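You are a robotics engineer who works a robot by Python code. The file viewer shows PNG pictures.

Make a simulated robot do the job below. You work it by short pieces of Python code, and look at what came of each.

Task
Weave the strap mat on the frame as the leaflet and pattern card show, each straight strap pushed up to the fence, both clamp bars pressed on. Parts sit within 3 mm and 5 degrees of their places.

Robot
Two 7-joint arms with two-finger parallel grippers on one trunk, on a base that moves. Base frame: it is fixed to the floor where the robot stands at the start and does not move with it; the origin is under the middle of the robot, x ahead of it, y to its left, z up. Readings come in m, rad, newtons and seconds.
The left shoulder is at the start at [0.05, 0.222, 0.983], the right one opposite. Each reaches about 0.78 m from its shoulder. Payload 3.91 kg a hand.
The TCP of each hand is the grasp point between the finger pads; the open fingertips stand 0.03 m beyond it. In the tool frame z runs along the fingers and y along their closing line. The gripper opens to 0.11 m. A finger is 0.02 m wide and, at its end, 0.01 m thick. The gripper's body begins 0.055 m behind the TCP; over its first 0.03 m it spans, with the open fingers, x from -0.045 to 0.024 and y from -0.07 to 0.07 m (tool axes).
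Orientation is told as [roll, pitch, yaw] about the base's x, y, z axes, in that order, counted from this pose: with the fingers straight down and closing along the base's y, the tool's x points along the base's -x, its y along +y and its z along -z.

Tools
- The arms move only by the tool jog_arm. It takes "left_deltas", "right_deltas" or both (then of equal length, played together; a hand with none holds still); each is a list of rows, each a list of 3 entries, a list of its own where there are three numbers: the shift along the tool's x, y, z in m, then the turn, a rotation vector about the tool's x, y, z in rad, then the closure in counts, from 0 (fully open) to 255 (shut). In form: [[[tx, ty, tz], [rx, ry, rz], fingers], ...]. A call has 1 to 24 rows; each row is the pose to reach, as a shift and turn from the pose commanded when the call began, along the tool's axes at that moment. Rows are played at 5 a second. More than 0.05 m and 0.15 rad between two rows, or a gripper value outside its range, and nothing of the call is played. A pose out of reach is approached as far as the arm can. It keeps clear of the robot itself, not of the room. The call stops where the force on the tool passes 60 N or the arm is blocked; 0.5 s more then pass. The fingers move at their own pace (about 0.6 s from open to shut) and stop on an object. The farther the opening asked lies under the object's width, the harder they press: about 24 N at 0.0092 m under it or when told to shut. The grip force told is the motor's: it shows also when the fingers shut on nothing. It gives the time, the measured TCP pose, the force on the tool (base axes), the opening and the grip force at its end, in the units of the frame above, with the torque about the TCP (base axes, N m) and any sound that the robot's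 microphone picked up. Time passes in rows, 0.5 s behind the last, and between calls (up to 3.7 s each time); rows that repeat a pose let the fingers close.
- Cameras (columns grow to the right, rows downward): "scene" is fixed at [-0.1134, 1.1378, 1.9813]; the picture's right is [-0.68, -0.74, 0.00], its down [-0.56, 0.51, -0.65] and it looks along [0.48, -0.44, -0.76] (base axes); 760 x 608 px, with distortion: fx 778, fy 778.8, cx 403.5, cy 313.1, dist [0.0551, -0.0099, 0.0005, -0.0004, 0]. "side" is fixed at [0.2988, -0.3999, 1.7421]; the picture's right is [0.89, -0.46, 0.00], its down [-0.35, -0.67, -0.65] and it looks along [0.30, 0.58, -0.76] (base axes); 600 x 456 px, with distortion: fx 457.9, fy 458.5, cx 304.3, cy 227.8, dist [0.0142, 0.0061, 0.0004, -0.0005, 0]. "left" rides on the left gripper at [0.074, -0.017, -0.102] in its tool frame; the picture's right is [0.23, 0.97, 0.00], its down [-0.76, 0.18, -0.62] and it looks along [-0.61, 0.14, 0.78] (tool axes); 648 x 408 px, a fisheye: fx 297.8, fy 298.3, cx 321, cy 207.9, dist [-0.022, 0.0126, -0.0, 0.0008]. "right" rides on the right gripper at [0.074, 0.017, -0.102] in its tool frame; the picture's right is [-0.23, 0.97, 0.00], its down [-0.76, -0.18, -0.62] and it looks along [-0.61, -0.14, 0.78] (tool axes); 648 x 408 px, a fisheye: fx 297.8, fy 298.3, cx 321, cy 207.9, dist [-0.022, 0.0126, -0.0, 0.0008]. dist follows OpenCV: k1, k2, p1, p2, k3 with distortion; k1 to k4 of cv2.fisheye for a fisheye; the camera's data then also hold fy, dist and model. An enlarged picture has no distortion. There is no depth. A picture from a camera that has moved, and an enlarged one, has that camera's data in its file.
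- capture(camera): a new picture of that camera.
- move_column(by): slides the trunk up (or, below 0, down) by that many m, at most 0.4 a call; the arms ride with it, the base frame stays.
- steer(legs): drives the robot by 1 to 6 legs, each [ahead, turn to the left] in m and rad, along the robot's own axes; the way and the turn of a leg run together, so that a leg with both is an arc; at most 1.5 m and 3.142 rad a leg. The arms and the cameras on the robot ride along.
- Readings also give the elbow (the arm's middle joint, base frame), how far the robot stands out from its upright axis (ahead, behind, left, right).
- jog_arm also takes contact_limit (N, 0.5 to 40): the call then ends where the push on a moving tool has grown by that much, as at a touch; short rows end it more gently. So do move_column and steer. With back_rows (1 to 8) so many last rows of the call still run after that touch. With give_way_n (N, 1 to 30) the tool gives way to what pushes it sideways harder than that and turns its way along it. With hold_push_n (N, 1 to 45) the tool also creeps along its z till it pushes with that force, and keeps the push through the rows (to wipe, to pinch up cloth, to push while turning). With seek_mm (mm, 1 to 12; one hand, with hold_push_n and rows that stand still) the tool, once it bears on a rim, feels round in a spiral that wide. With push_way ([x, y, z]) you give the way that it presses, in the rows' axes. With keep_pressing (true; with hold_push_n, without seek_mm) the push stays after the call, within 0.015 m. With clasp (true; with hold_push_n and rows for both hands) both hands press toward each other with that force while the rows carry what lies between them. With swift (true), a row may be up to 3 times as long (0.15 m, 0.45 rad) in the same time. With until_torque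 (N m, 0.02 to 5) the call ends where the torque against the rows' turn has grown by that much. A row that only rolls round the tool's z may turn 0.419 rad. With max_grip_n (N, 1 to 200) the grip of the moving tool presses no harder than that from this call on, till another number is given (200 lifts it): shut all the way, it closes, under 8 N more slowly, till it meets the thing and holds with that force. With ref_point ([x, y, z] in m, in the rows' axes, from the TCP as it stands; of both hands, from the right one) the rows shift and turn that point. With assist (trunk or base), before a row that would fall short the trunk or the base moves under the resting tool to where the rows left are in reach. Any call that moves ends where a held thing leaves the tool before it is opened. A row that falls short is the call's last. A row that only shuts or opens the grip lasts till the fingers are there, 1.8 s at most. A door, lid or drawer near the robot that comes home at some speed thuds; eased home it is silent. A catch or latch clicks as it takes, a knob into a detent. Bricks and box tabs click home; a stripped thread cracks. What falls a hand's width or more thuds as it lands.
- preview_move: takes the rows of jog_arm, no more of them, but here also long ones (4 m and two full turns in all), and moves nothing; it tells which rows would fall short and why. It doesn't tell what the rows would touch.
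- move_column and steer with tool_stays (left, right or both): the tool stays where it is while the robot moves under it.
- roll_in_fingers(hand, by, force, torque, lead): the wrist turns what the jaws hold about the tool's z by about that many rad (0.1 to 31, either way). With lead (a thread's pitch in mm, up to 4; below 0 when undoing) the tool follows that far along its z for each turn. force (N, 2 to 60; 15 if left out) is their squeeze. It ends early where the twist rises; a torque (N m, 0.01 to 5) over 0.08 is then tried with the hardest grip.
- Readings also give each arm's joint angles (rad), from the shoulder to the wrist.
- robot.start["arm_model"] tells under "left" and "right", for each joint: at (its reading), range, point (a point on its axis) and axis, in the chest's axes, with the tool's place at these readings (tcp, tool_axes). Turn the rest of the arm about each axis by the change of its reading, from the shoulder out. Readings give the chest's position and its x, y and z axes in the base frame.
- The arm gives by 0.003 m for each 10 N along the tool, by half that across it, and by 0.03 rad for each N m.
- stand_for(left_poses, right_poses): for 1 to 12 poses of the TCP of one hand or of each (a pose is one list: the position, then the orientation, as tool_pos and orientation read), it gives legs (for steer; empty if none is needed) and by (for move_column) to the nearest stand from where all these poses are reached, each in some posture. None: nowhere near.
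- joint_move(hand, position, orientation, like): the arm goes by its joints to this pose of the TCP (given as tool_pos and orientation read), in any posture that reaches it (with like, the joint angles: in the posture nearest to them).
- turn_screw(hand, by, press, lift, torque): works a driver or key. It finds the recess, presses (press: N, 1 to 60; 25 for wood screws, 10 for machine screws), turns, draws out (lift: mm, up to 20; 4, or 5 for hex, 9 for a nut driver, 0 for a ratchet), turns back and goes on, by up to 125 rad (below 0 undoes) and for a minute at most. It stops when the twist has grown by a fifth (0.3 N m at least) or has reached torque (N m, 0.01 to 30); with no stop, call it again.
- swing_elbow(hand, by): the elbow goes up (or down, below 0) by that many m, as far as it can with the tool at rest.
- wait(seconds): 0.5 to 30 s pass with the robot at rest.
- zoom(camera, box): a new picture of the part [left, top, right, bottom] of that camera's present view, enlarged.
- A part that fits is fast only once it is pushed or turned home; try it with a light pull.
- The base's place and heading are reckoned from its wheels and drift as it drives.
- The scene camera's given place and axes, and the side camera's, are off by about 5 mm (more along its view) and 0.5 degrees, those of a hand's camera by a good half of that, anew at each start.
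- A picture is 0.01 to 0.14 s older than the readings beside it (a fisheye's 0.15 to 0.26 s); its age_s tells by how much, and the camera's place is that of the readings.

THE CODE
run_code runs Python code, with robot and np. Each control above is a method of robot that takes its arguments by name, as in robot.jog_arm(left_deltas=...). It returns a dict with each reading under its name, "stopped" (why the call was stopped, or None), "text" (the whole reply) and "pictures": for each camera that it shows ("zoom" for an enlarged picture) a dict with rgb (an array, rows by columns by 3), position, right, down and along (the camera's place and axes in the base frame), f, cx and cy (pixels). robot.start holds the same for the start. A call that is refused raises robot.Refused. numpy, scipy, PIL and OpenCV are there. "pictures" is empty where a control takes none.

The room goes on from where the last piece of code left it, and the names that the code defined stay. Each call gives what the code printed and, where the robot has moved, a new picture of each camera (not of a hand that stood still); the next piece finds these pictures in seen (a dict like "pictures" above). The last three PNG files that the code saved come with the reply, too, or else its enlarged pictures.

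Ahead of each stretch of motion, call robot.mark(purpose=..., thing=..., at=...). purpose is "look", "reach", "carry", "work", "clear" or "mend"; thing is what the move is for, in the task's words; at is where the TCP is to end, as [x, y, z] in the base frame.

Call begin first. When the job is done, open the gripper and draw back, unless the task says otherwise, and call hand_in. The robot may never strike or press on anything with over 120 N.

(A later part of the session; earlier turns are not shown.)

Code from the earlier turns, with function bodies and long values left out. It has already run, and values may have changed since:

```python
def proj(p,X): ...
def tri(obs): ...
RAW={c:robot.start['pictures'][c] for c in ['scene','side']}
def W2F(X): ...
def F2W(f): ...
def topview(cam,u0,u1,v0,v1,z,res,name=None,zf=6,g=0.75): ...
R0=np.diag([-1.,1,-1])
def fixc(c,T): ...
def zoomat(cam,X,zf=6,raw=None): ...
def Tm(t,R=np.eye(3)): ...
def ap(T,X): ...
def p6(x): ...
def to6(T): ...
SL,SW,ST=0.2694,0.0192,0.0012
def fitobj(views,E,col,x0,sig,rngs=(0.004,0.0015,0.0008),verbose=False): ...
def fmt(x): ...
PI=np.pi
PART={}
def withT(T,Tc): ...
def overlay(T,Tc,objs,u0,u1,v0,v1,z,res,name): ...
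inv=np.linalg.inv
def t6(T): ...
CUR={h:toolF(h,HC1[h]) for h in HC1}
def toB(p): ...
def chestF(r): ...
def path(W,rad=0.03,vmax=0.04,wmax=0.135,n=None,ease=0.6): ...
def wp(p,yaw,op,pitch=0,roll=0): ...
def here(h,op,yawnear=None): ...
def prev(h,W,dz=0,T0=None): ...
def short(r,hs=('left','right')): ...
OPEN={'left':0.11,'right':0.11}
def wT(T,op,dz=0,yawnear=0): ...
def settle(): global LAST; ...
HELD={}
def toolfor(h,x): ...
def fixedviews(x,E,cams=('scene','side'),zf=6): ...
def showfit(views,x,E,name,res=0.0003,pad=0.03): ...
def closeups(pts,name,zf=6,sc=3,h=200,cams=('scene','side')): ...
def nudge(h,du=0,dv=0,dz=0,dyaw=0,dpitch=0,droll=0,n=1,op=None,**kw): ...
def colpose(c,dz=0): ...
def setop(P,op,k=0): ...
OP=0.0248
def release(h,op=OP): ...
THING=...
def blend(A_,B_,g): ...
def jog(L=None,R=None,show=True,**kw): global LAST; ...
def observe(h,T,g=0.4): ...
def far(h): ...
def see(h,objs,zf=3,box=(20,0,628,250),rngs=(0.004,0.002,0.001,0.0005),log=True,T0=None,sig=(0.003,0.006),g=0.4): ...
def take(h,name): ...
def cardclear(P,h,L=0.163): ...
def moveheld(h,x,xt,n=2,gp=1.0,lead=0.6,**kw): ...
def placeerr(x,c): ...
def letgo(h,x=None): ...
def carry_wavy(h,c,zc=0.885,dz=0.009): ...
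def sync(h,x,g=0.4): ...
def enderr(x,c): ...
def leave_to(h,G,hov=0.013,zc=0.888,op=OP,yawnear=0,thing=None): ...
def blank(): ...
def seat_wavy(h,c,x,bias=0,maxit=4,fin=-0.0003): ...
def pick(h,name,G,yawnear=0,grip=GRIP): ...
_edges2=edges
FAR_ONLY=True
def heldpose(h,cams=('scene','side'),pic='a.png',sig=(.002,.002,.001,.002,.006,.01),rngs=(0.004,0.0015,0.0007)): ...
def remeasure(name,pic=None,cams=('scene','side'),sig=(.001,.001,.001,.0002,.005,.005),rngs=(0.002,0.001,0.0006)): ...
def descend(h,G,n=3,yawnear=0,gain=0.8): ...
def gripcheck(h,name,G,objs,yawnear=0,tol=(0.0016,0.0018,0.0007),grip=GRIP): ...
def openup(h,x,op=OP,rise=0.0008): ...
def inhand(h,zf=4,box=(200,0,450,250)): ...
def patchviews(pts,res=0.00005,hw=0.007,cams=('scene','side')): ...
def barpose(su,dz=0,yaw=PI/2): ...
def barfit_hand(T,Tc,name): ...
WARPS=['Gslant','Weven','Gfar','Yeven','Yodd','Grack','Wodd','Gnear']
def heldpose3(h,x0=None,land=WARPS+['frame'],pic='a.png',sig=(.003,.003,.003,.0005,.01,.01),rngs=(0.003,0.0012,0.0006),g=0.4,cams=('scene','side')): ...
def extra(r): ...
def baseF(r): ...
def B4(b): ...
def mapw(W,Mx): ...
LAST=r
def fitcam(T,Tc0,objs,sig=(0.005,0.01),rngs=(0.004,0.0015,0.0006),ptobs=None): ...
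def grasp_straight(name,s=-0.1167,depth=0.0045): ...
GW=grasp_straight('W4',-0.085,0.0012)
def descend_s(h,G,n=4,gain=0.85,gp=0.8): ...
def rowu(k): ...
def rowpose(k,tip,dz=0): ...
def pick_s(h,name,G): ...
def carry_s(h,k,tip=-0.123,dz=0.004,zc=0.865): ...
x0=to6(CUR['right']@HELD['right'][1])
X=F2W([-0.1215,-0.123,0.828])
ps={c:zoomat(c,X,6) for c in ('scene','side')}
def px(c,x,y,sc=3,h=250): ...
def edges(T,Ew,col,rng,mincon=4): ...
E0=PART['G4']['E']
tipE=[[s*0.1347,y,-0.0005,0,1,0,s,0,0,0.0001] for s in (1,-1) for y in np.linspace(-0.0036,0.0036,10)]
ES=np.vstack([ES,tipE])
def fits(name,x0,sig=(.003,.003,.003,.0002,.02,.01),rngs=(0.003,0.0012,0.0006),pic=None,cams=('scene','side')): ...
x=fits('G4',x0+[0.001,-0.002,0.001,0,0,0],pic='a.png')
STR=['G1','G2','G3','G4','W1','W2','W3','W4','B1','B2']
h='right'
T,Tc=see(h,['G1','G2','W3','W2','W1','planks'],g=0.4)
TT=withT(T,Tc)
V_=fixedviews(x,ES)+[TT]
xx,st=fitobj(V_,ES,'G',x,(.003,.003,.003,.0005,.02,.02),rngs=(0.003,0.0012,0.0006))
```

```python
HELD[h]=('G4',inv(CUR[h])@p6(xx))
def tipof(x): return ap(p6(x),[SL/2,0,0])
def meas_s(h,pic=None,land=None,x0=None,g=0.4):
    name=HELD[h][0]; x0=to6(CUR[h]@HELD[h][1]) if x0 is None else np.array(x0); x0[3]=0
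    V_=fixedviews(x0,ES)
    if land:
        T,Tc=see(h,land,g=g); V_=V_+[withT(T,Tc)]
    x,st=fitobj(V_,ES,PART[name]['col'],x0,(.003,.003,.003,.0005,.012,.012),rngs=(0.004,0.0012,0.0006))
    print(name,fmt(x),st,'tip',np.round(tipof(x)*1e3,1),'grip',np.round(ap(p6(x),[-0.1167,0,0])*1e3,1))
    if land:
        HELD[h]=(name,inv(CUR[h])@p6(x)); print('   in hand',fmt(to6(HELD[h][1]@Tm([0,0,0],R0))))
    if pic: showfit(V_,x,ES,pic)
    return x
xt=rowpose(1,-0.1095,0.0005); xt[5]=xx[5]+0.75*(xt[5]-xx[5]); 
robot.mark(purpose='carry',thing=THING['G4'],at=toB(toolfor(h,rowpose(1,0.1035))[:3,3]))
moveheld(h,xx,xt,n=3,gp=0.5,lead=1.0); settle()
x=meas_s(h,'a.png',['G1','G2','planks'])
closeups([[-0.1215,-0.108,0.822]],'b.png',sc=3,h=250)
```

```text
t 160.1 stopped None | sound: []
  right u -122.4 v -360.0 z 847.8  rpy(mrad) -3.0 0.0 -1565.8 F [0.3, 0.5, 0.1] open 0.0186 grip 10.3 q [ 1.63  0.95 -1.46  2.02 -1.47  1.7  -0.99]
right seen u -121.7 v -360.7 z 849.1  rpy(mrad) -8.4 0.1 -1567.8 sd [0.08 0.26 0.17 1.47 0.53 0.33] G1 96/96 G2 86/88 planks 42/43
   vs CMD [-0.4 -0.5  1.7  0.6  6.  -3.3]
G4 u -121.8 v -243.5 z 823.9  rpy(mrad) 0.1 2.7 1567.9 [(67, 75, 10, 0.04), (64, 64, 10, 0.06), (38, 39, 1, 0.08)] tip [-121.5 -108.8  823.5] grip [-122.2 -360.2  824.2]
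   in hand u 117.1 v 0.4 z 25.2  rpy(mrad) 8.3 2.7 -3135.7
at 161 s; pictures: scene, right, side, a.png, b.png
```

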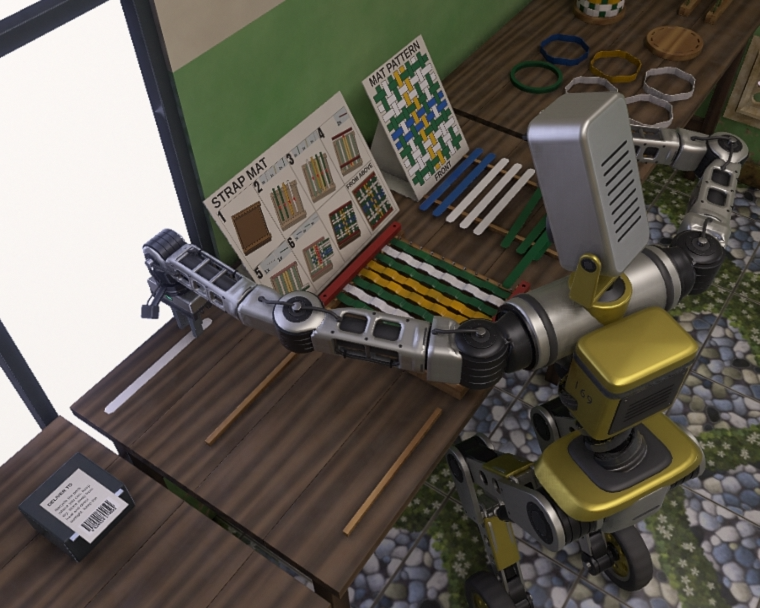

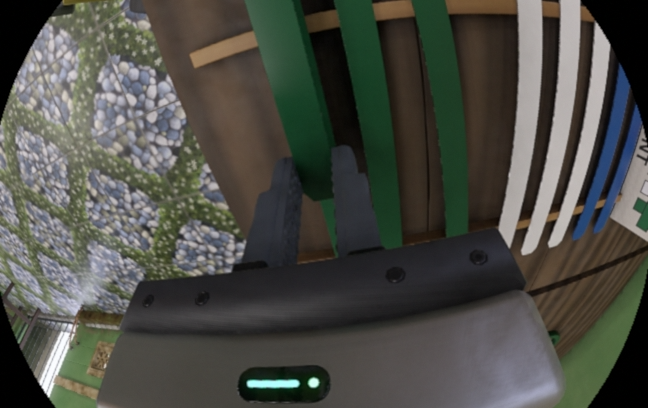

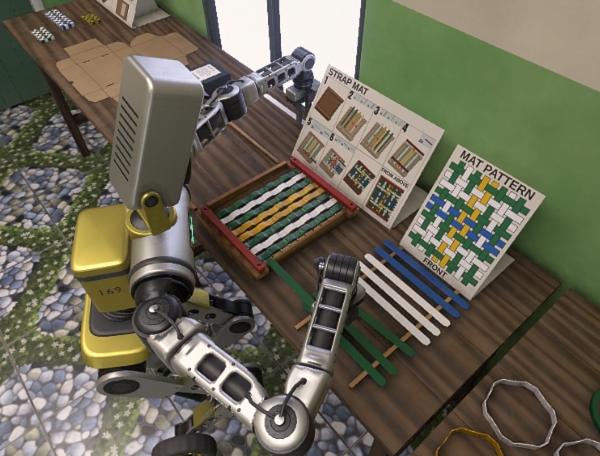

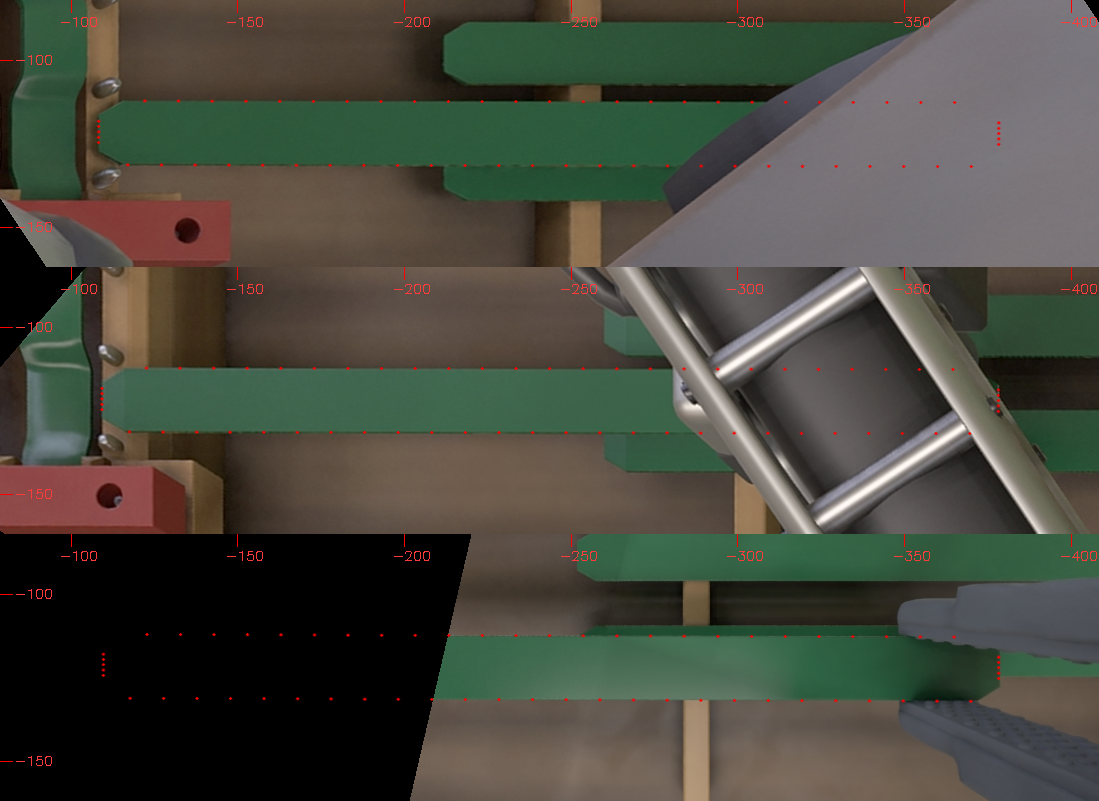

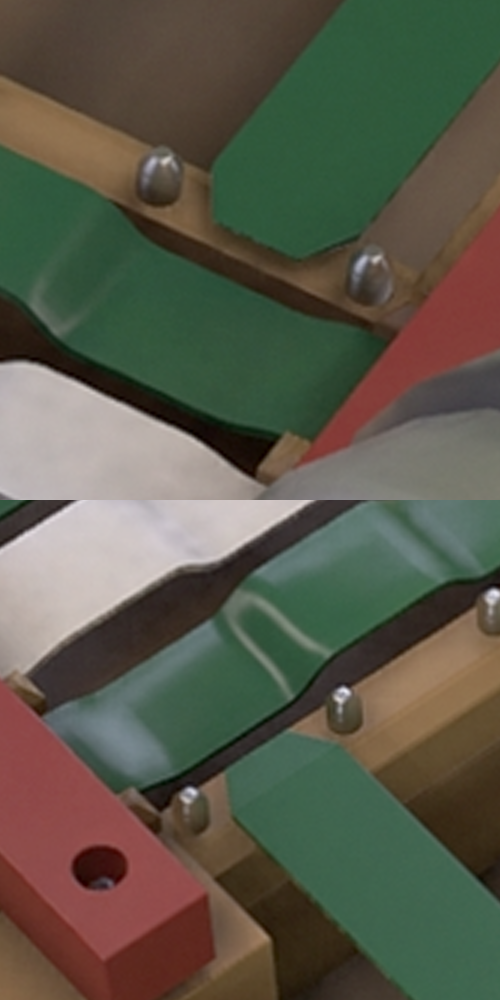

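```python
def slide_s(h,x,k,tip,dz=0.0,gp=0.5,gy=0.7,step=0.02,lim=3.0,first=0.012):
    xt=rowpose(k,tip,dz); xt[3]=x[3]; xt[4]=x[4]*(1-gp); xt[5]=x[5]+gy*(xt[5]-x[5]); yn=t6(CUR[h])[5]
    L=xt[1]-x[1]; n=max(1,int(np.ceil((L-first)/step))); rows=[]
    for s in np.r_[first,first+(L-first)*np.arange(1,n+1)/n]:
        xi=xt.copy(); xi[1]=x[1]+s; rows.append(wT(toolfor(h,xi),OPEN[h],0,yn))
    return jog(**{h[0].upper():np.array(rows)},contact_limit=lim)
r=slide_s(h,x,1,0.005); print(extra(r)); settle()
x=meas_s(h,'a.png')
topview('side',-0.16,-0.06,-0.16,0.15,0.8226,0.0003,'b.png'); topview('scene',-0.16,-0.06,-0.16,0.15,0.8226,0.0003,'c.png'); short(LAST,['right'])
```

```text
t 165.5 stopped None | sound: []
  right u -123.7 v -248.0 z 847.9  rpy(mrad) -3.0 0.0 -1561.8 F [0.7, 0.3, 0.6] open 0.0186 grip 10.9 q [ 1.64  0.69 -1.46  2.16 -1.44  1.67 -0.59]
['stops so far: 1']
G4 u -122.4 v -127.9 z 822.7  rpy(mrad) 0.2 18.4 1557.9 [(67, 70, 4, 0.07), (41, 41, 10, 0.07)] tip [-120.6    6.7  820.2] grip [-123.9 -244.6  824.9]
t 166.0 stopped None | sound: []
  right u -123.8 v -248.2 z 847.9  rpy(mrad) -3.0 0.0 -1563.8 F [-0.1, 0.0, 0.1] open 0.0186 grip 10.6 q [ 1.64  0.69 -1.46  2.16 -1.44  1.67 -0.59]
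at 166 s; pictures: scene, right, side, a.png, b.png, c.png
```

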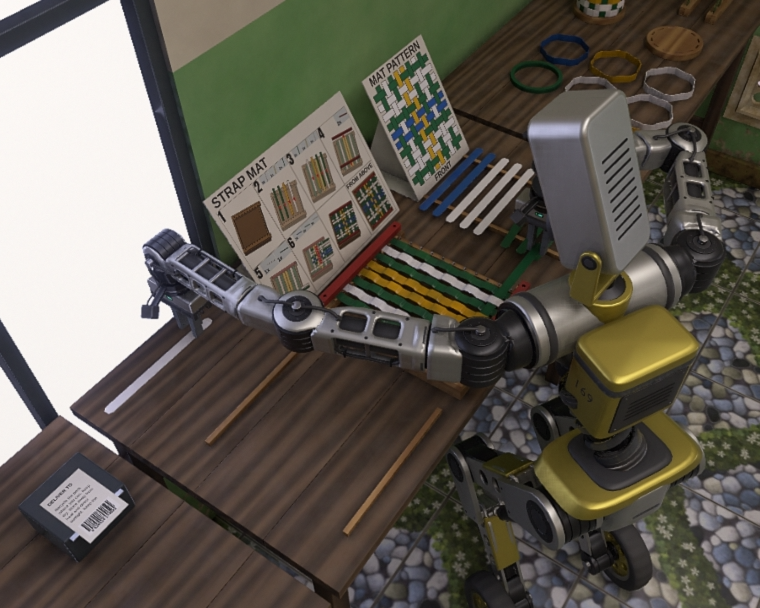

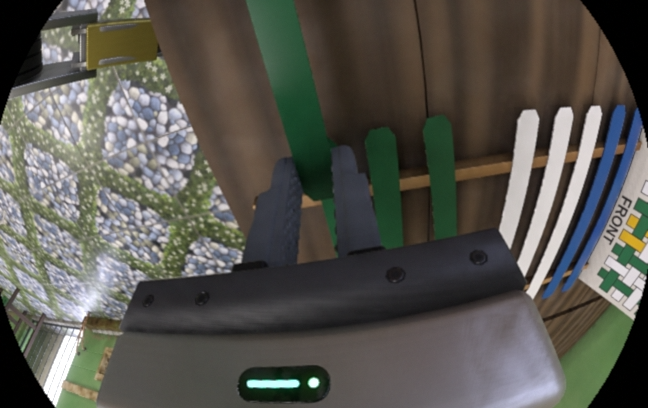

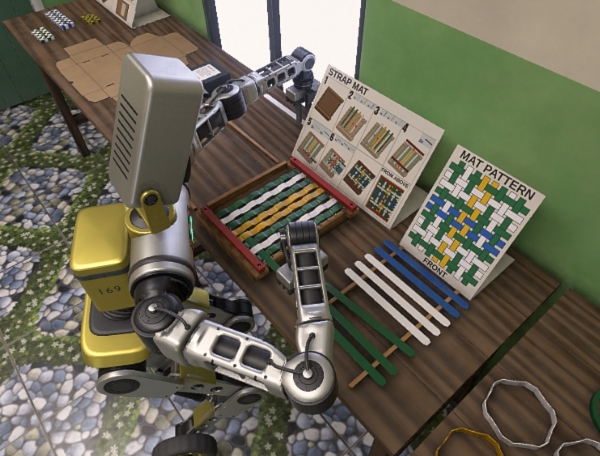

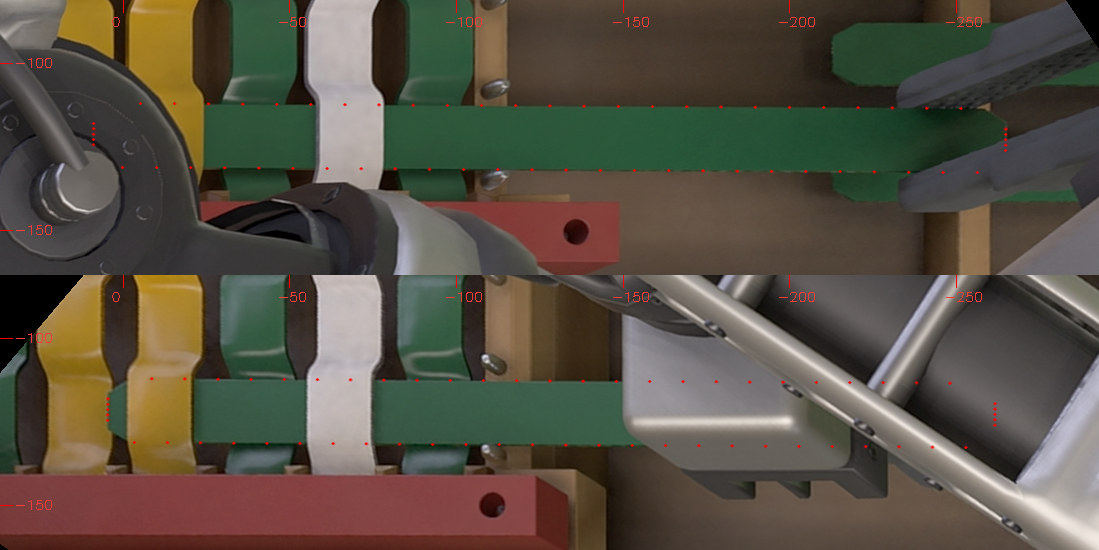

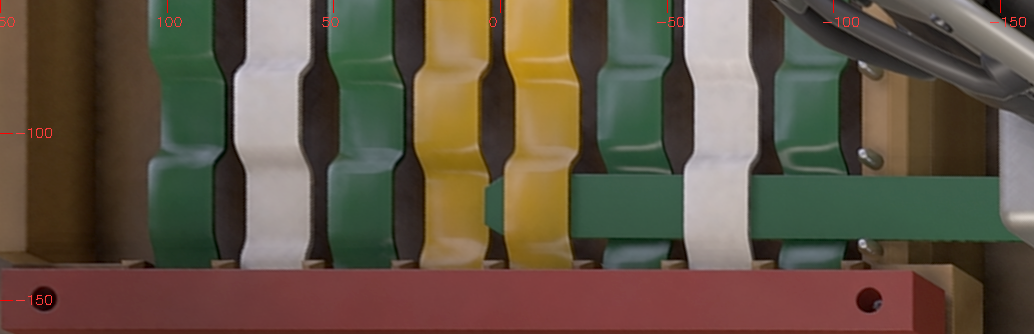

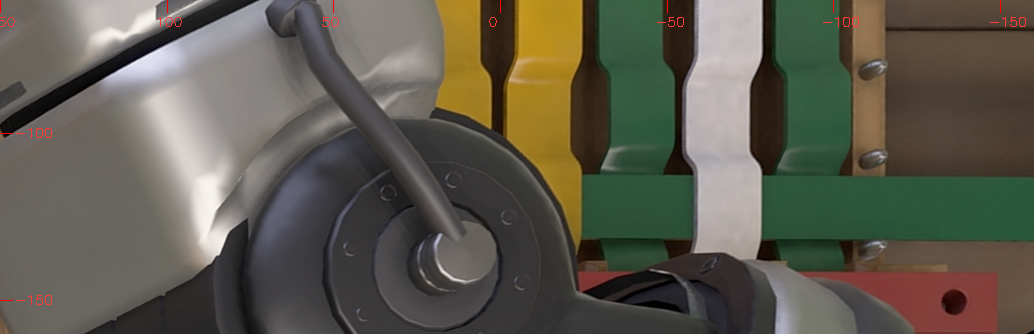

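```python
T,Tc=see(h,['G1','G2','W3','W2','W1','planks'],g=0.4)
xp=to6(CUR[h]@HELD[h][1]); print('pred',fmt(xp),tipof(xp)*1e3)
x=meas_s(h,'a.png',['G1','G2','W3','W2','W1','planks'],g=0.0)
```

```text
right seen u -123.1 v -247.5 z 847.4  rpy(mrad) -1.3 1.9 -1563.6 sd [0.09 0.11 0.18 0.47 0.64 0.38] G1 50/50 G2 44/46 W3 39/58 W2 37/71 W1 34/74 planks 44/54
   vs CMD [-2.  -0.9  0.8  0.9 -3.5  0.1]
pred u -123.6 v -130.3 z 822.4  rpy(mrad) -7.0 0.8 1572.0 [-123.7523    4.4167  822.3182]
right seen u -123.1 v -247.5 z 847.4  rpy(mrad) -1.4 1.8 -1563.7 sd [0.09 0.11 0.17 0.45 0.63 0.38] G1 50/50 G2 44/46 W3 39/58 W2 37/71 W1 34/74 planks 48/54
   vs CMD [-1.2 -0.5  0.5  0.4 -2.   0. ]
G4 u -122.7 v -131.1 z 823.7  rpy(mrad) 0.1 -4.9 1566.9 [(63, 70, 0, 0.1), (39, 41, 10, 0.09), (52, 55, 0, 0.1)] tip [-122.2    3.6  824.4] grip [-123.2 -247.8  823.1]
   in hand u 116.3 v 1.3 z 23.9  rpy(mrad) 1.3 -3.0 -3130.6
at 166 s; pictures: a.png
```

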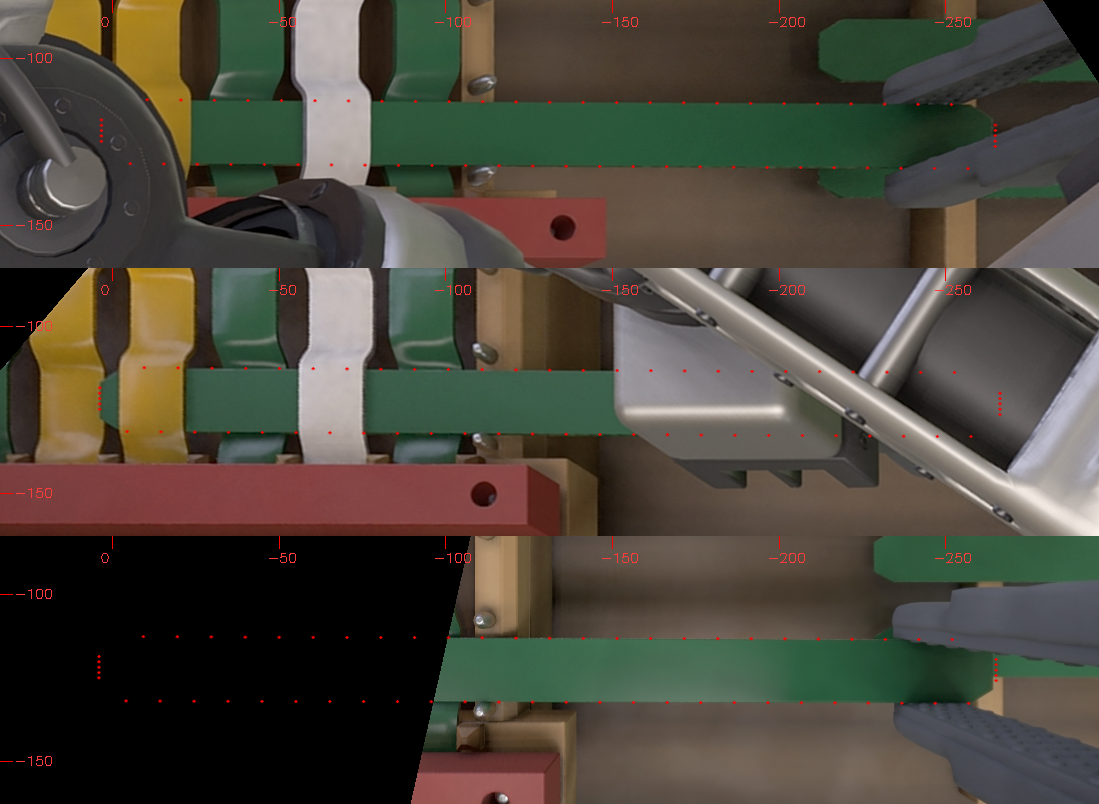

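```python
for n in ('barR','barL'):
    f=ap(p6(PART[n]['x']),PART[n]['E'][:,:3]); print(n,f.min(0)*1e3,f.max(0)*1e3)
print(THING); blank()
```

```text
barR [-164.7721 -134.8174  838.3831] [-146.9347  134.6837  839.1171]
barL [ 147.0804 -134.3193  838.1675] [165.4883 135.2123 839.0734]
{'Gslant': 'green wavy strap', 'Gfar': 'green wavy strap', 'Grack': 'green wavy strap', 'Gnear': 'green wavy strap', 'Yodd': 'yellow wavy strap', 'Yeven': 'yellow wavy strap', 'Wodd': 'white wavy strap', 'Weven': 'white wavy strap', 'barR': 'clamp bar', 'barL': 'clamp bar', 'G1': 'green straight strap', 'G2': 'green straight strap', 'G3': 'green straight strap', 'G4': 'green straight strap', 'W1': 'white straight strap', 'W2': 'white straight strap', 'W3': 'white straight strap', 'W4': 'white straight strap', 'B1': 'blue straight strap', 'B2': 'blue straight strap'}
at 166 s; pictures: a.png
```

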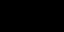

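```python
HELD[h]=('G4',Tm([0,0,0],np.eye(3))@inv(CUR[h])@p6([-0.1226,-0.1308,0.8231,0,-0.001,PI/2-0.002]))
x=to6(CUR[h]@HELD[h][1])
r=slide_s(h,x,1,0.1025,gp=0.0,gy=0.0); print(extra(r)); settle()
T,Tc=see(h,WARPS+['frame','barR','G1','G2','planks'],g=0.4)
xp=to6(CUR[h]@HELD[h][1]); print('pred',fmt(xp),tipof(xp)*1e3)
topview('side',-0.16,-0.06,-0.19,0.15,0.8226,0.0003,'b.png'); topview('scene',-0.16,-0.06,-0.19,0.15,0.8226,0.0003,'c.png'); short(LAST,['right'])
overlay(T,Tc,[dict(x=xp,E=ES)],-0.17,-0.07,-0.2,0.0,0.8226,0.0002,'a.png');
```

```text
t 170.5 stopped None | sound: []
  right u -120.0 v -148.1 z 846.7  rpy(mrad) 0.0 1.0 -1557.8 F [-0.7, -0.1, -0.8] open 0.0186 grip 10.1 q [ 1.68  0.36 -1.48  2.13 -1.41  1.63 -0.29]
['stops so far: 1']
right seen u -119.7 v -149.1 z 844.9  rpy(mrad) 3.1 -0.0 -1559.4 sd [0.07 0.05 0.04 0.34 0.23 0.24] Gslant 0/0 Weven 0/0 Gfar 0/0 Yeven 0/0 Yodd 16/16 Grack 0/2 Wodd 47/62 Gnear 47/60 frame 1/21 barR 56/56 G1 10/10 G2 8/8 planks 39/47
   vs CMD [ 1.1 -0.8 -1.5 -1.4 -6.5  4.3]
pred u -119.6 v -32.5 z 820.4  rpy(mrad) -4.5 0.8 1573.1 [-119.9079  102.2045  820.26  ]
t 171.0 stopped None | sound: []
  right u -120.0 v -147.9 z 846.6  rpy(mrad) -2.0 1.0 -1559.8 F [-0.6, 1.4, -0.4] open 0.0186 grip 10.2 q [ 1.68  0.36 -1.48  2.13 -1.41  1.63 -0.29]
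at 171 s; pictures: scene, right, side, b.png, c.png, a.png
```

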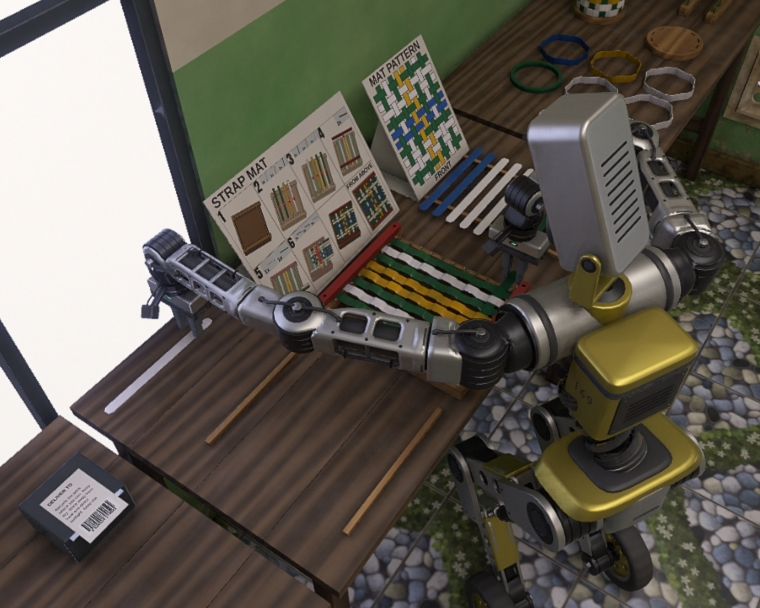

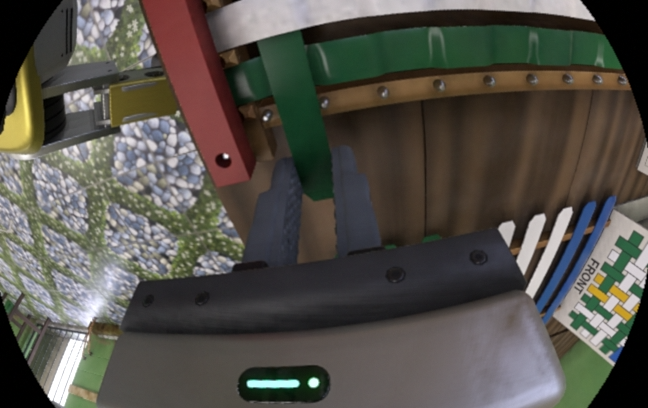

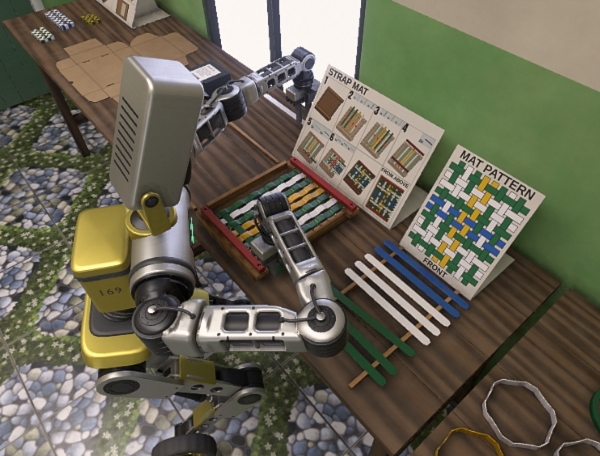

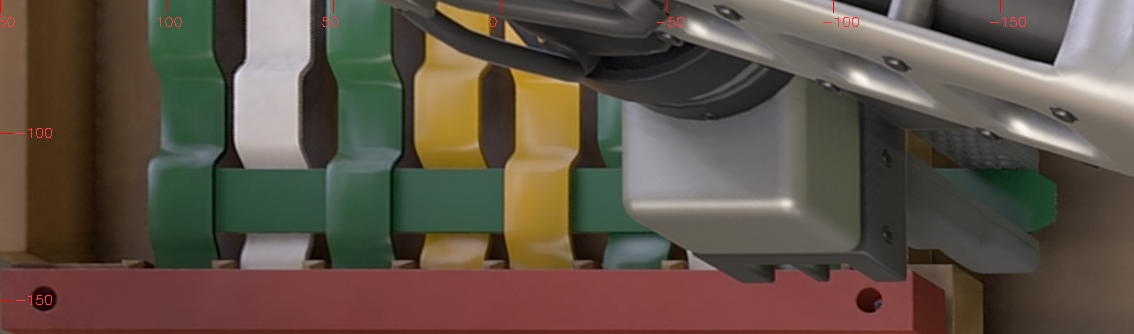

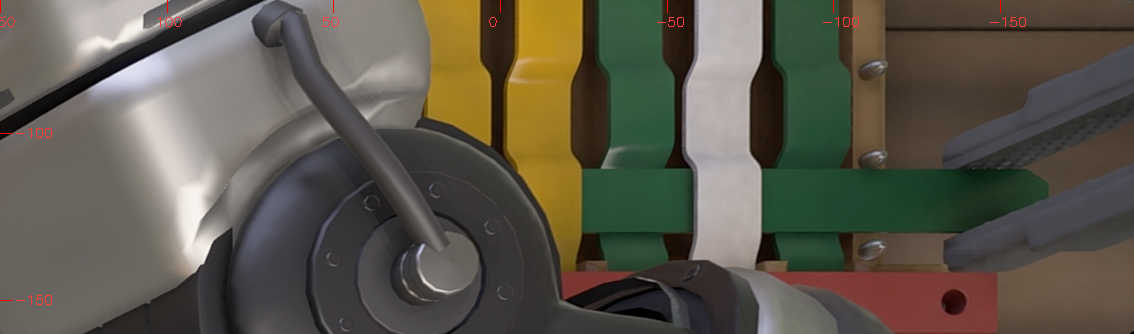

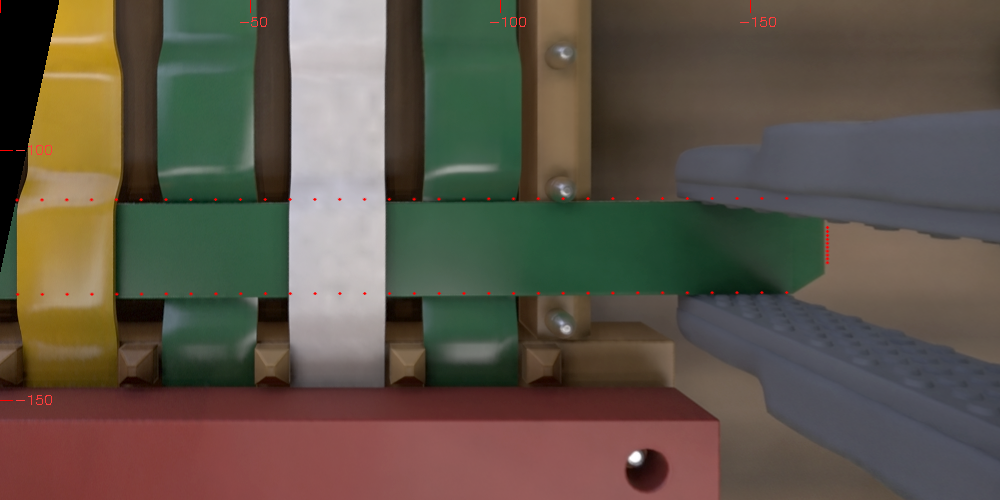

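```python
CL=0.001
def behind(h,k,vend,z=0.846,gap=0.005):
    """open, slip back behind the strap's end (at v=vend)"""
    name=HELD[h][0]; robot.mark(purpose='reach',thing=THING[name],at=toB([rowu(k),vend-0.01-gap,z]))
    c=here(h,OP,-PI/2); e=c.copy(); e[1]=vend-0.01-gap; e[2]=z; m=(c+e)/2
    r=jog(**{h[0].upper():[c,m,e]},show=False); HELD.pop(h); PART[name]['x']=rowpose(k,vend+SL,-0.0005); return r
def push(h,k,z=0.846,lim=3.0,over=0.003,gu=0.7):
    c=here(h,CL,-PI/2); e=c.copy(); e[0]+=gu*(rowu(k)-c[0]); e[1]=0.1355-SL-0.0096+over; e[2]=z
    robot.mark(purpose='work',thing='straight strap up to the fence',at=toB(e[:3]))
    a=c.copy(); a[0]=e[0]; a[1]=c[1]+0.004
    vs=np.r_[np.linspace(a[1],e[1]-0.009,3)[1:],e[1]-0.009+0.0015*np.arange(1,7)]
    rows=[c,a]+[np.r_[e[0],v,e[2:]] for v in vs]
    r=jog(**{h[0].upper():np.array(rows)},contact_limit=lim); print(extra(r)); return r
r=behind(h,1,-0.1665); short(r,['right'])
r=push(h,1)
topview('side',-0.16,-0.06,-0.19,0.16,0.8226,0.0003,'b.png'); topview('scene',-0.16,-0.06,-0.19,0.16,0.8226,0.0003,'c.png')
```

```text
t 172.3 stopped None | sound: []
  right u -120.5 v -181.5 z 846.6  rpy(mrad) 0.0 1.0 -1557.8 F [-0.1, 0.1, 0.2] open 0.0245 grip 0.0 q [ 1.67  0.47 -1.47  2.15 -1.41  1.64 -0.38]
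!! stopped in row 9 (right hand): the force on the tool changed by as much as was asked; the commanded pose now lies on the row's line, as far along as the tool got ["right joints allow a turn about the tool's z of: [3.316, -2.618]", 'stops so far: 1', "stopped in row 9 (right hand): the force on the tool changed by as much as was asked; the commanded pose now lies on the row's line, as far along as the tool got"]
t 175.6 stopped stopped in row 9 (right hand): the force on the tool changed by as much as was asked; the commanded pose now lies on the row's line, as far along as the tool got | sound: []
  right u -121.6 v -144.0 z 847.5  rpy(mrad) 0.0 1.0 -1557.8 F [-0.8, -1.3, -0.1] open 0.0001 grip 16.7 q [ 1.68  0.34 -1.47  2.14 -1.41  1.63 -0.28]
['stops so far: 1', "stopped in row 9 (right hand): the force on the tool changed by as much as was asked; the commanded pose now lies on the row's line, as far along as the tool got"]
at 176 s; pictures: scene, right, side, b.png, c.png
```

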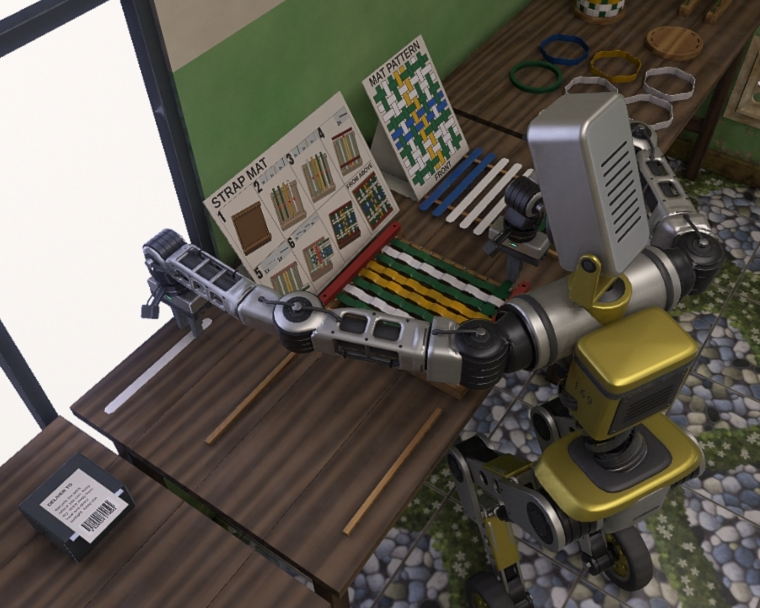

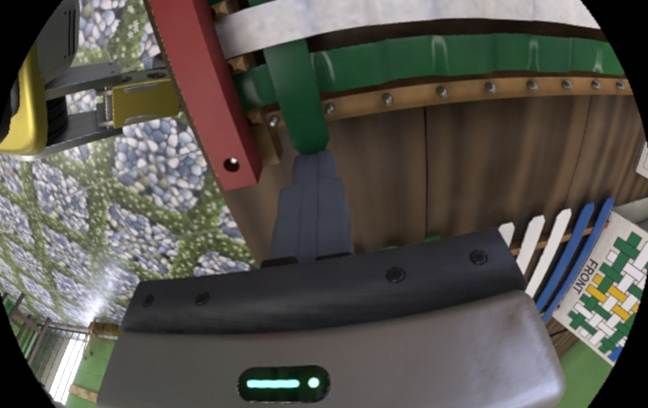

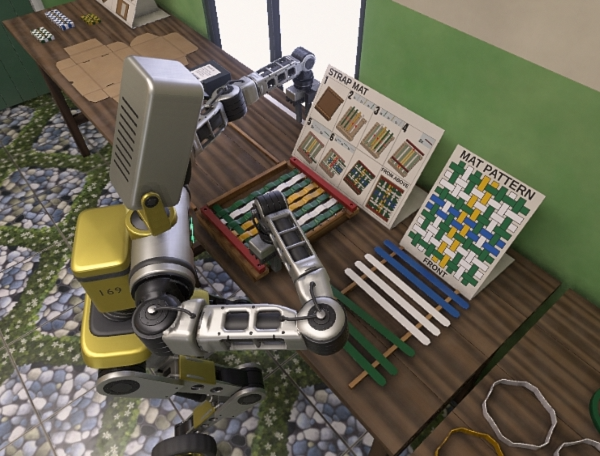

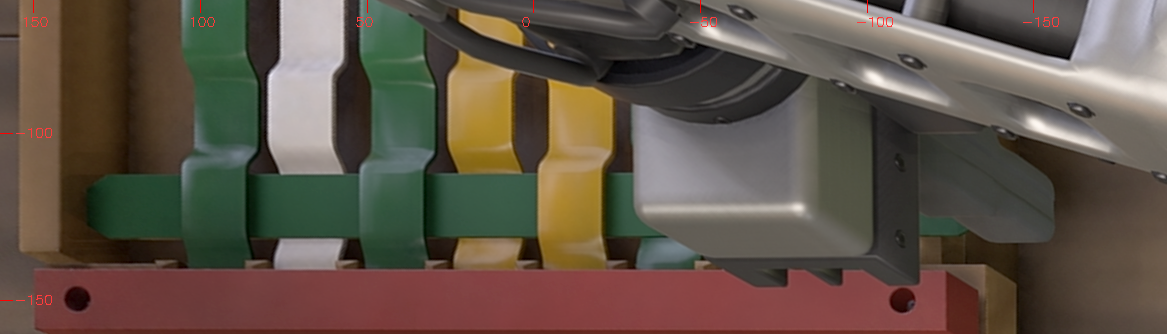

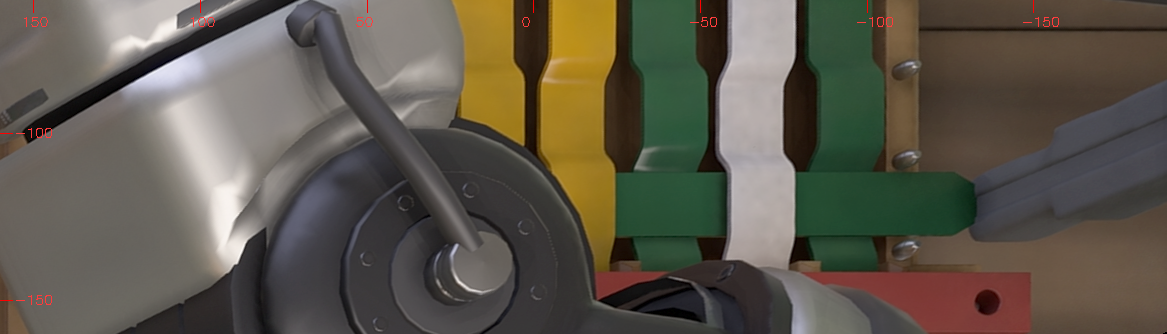

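```python
PART['G4']['x']=rowpose(1,0.135,-0.001)
h='right'; c=here(h,CL,-PI/2)
W=[c,c+[0,-0.035,0.006,0,0,0,0],wp([-0.09,-0.28,0.885],-PI/2,OP),wp([0.0228,-0.575,0.89],-PI/2,OP)]
PR=path(W,rad=[0.02,0.05],vmax=0.045); PR[:2,6]=CL; PR[2:,6]=OP; print(len(PR)); print(prev(h,PR))
print('cams F',W2F(fixc('side',RAW['side'])['position']),W2F(fixc('scene',RAW['scene'])['position']))
print(fmt(t6(GW)), fmt(t6(CUR['left'])), chestF(LAST)[:3,3], LAST['left_elbow'] if 'left_elbow' in LAST else [k for k in LAST])
closeups([[-0.1215,0.135,0.821]],'a.png',sc=3,h=200,cams=('side',))
```

```text
12
every row is in reach
cams F [-0.495  -0.6977  1.7422] [-0.545   0.8899  1.9801]
u 347.1 v 309.4 z 807.3  rpy(mrad) 0.0 0.0 -1571.9 u 348.0 v 308.9 z 822.9  rpy(mrad) 4.8 1.0 -1573.2 [-0.3654  0.0107  0.9846] [0.614, 0.6873, 0.9897]
at 176 s; pictures: scene, side, a.png
```

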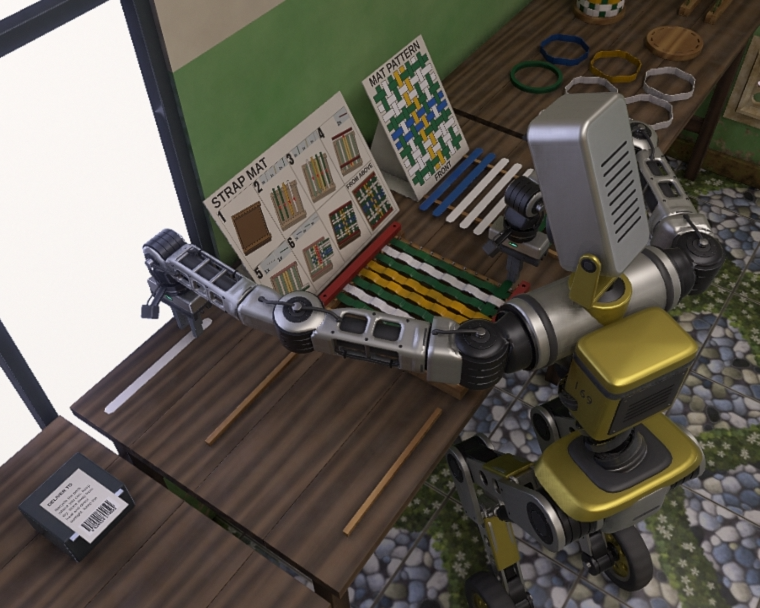

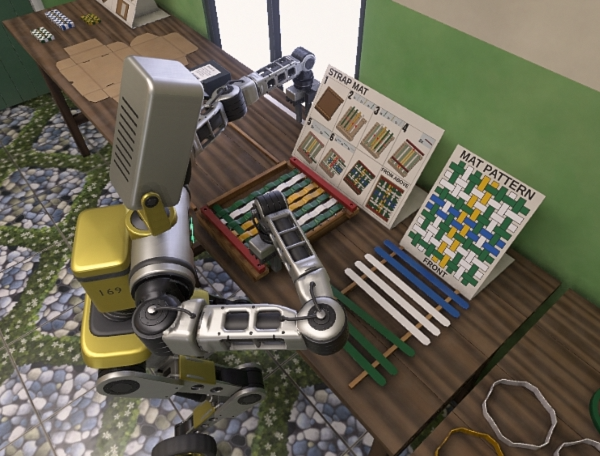

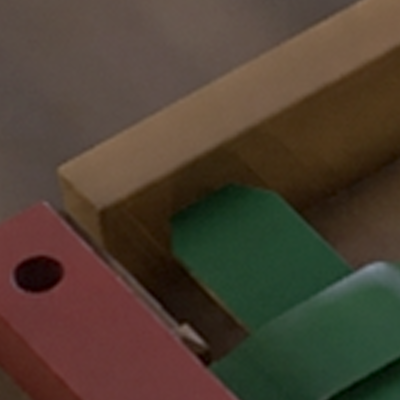

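```python
robot.mark(purpose='clear',thing='green straight strap',at=toB(PR[-1,:3]))
jog(R=PR)
x=fits('W4',PART['W4']['x'],sig=(.001,.001,.0002,.0002,.0005,.005),pic='a.png')
T,Tc=see('left',['W4','planks'],g=0.4); short(LAST)
overlay(T,Tc,[PART['W4']],0.29,0.40,0.23,0.45,0.7785,0.0002,'b.png');
```

```text
t 178.7 stopped None | sound: []
  right u 21.3 v -574.1 z 889.4  rpy(mrad) 0.0 5.0 -1572.8 F [0.1, 0.0, 0.6] open 0.025 grip 0.0 q [ 1.73  0.29 -1.49  0.2  -1.66  1.75 -2.15]
W4 u 347.2 v 394.5 z 778.6  rpy(mrad) 0.0 -0.3 1569.5 [(65, 65, 20, 0.01), (46, 46, 10, 0.02)] tip [347.4 529.2 778.6]
left seen u 347.9 v 309.0 z 823.0  rpy(mrad) 5.3 1.3 -1573.0 sd [0.04 0.09 0.11 0.47 0.33 0.27] W4 85/85 planks 72/73
   vs CMD [ 0.4 -0.1  0.4  0.8 -2.9 -0.5]
t 178.7 stopped None | sound: []
  left u 348.5 v 309.0 z 820.6  rpy(mrad) 1.0 1.0 -1572.8 F [-0.3, 0.0, -0.5] open 0.028 grip 0.0 q [ 1.58  0.94 -1.39  0.46  1.4  -1.66 -1.56]
  right u 21.3 v -574.1 z 889.4  rpy(mrad) 0.0 5.0 -1572.8 F [0.1, 0.0, 0.6] open 0.025 grip 0.0 q [ 1.73  0.29 -1.49  0.2  -1.66  1.75 -2.15]
at 179 s; pictures: scene, right, side, a.png, b.png
```

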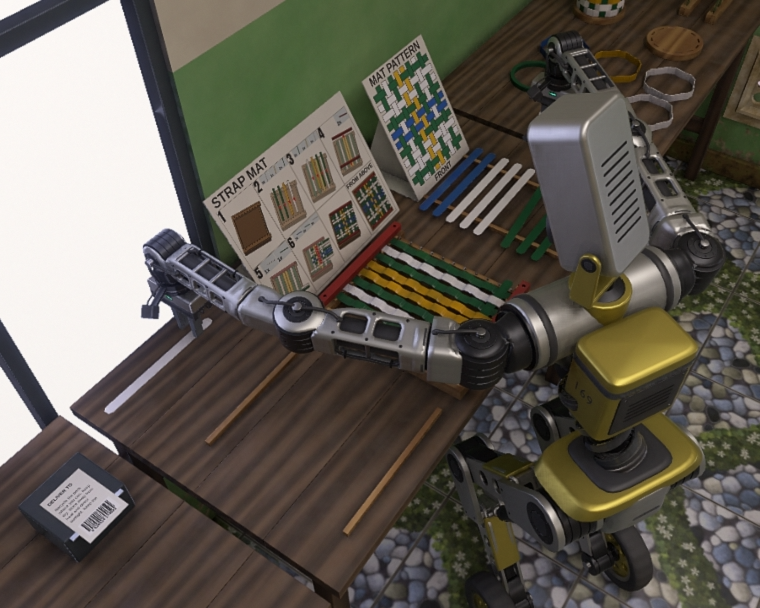

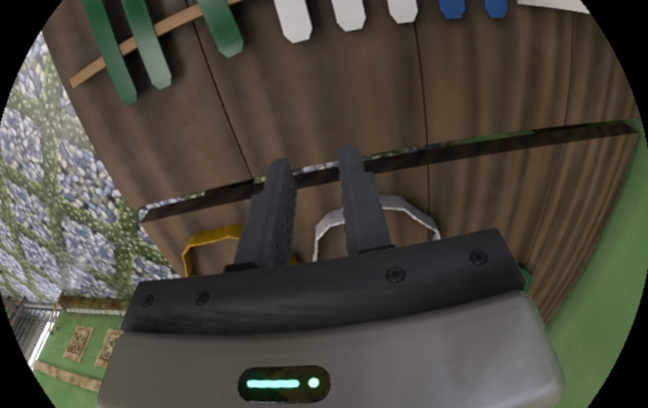

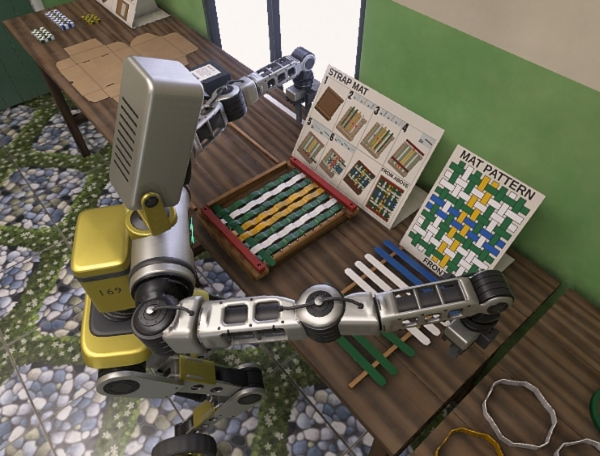

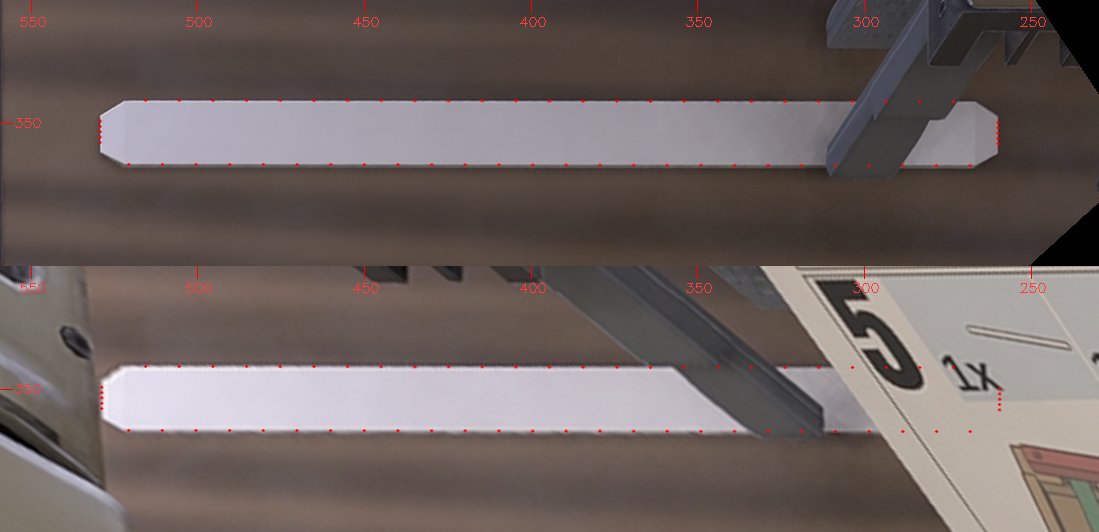

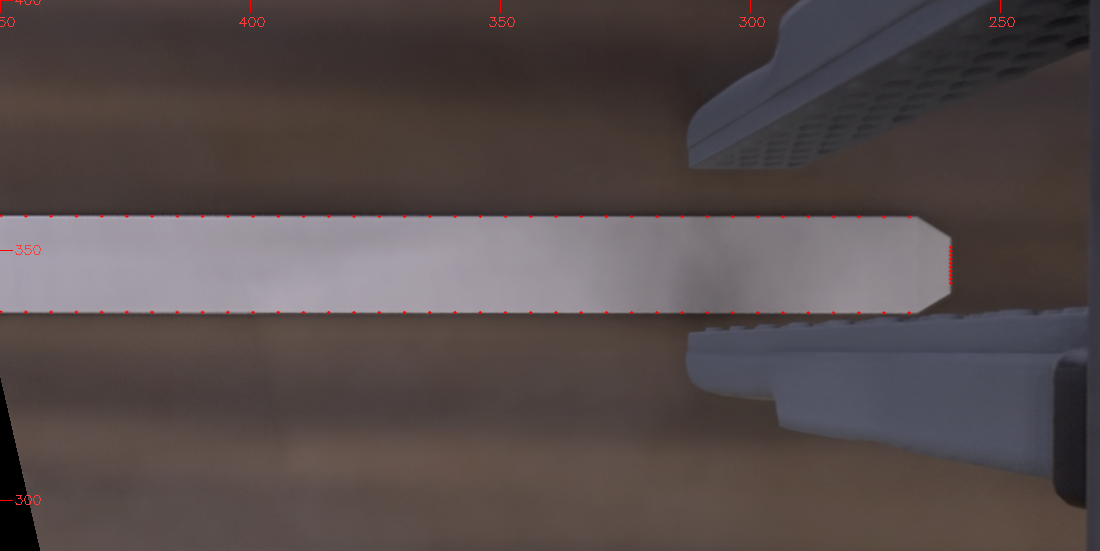

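```python
h='left'; c=here(h,0.028,-PI/2); e=wT(GW,0.028,0,-PI/2); e[3]=c[3]+0.5*(e[3]-c[3]); e[4]=c[4]+0.5*(e[4]-c[4]); e[5]=c[5]
robot.mark(purpose='reach',thing=THING['W4'],at=toB(GW[:3,3]))
zs=[0.818,0.813,0.8105,0.8092,0.8083,0.8076,0.807,0.8064,0.8058,0.8052,0.8046]
r=jog(L=np.array([np.r_[e[:2],z,e[3:]] for z in zs]),contact_limit=2.5); settle()
T,Tc=see('left',['W4','planks'],g=1.0); short(LAST,['left'])
overlay(T,Tc,[PART['W4']],0.29,0.40,0.23,0.45,0.7785,0.0002,'b.png');
```

```text
!! stopped in row 6 (left hand): the force on the tool changed by as much as was asked; the commanded pose now lies on the row's line, as far along as the tool got ["left joints allow a turn about the tool's z of: [1.396, -4.538]", 'stops so far: 1', "stopped in row 6 (left hand): the force on the tool changed by as much as was asked; the commanded pose now lies on the row's line, as far along as the tool got"]
t 180.5 stopped stopped in row 6 (left hand): the force on the tool changed by as much as was asked; the commanded pose now lies on the row's line, as far along as the tool got | sound: []
  left u 347.7 v 310.1 z 807.2  rpy(mrad) 1.0 -1.0 -1572.8 F [0.1, 0.1, 0.0] open 0.028 grip 0.0 q [ 1.54  0.95 -1.38  0.48  1.41 -1.63 -1.56]
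left seen u 347.4 v 309.6 z 809.1  rpy(mrad) 4.4 1.0 -1573.3 sd [0.04 0.11 0.12 0.58 0.34 0.3 ] W4 83/83 planks 64/64
   vs CMD [-0.4 -0.5  1.9  2.  -3.5 -0.5]
t 181.0 stopped None | sound: []
  left u 347.7 v 310.3 z 807.2  rpy(mrad) 1.0 -1.0 -1572.8 F [-0.2, -0.2, 0.7] open 0.028 grip 0.1 q [ 1.54  0.95 -1.38  0.48  1.41 -1.63 -1.56]
at 181 s; pictures: scene, left, side, b.png
```

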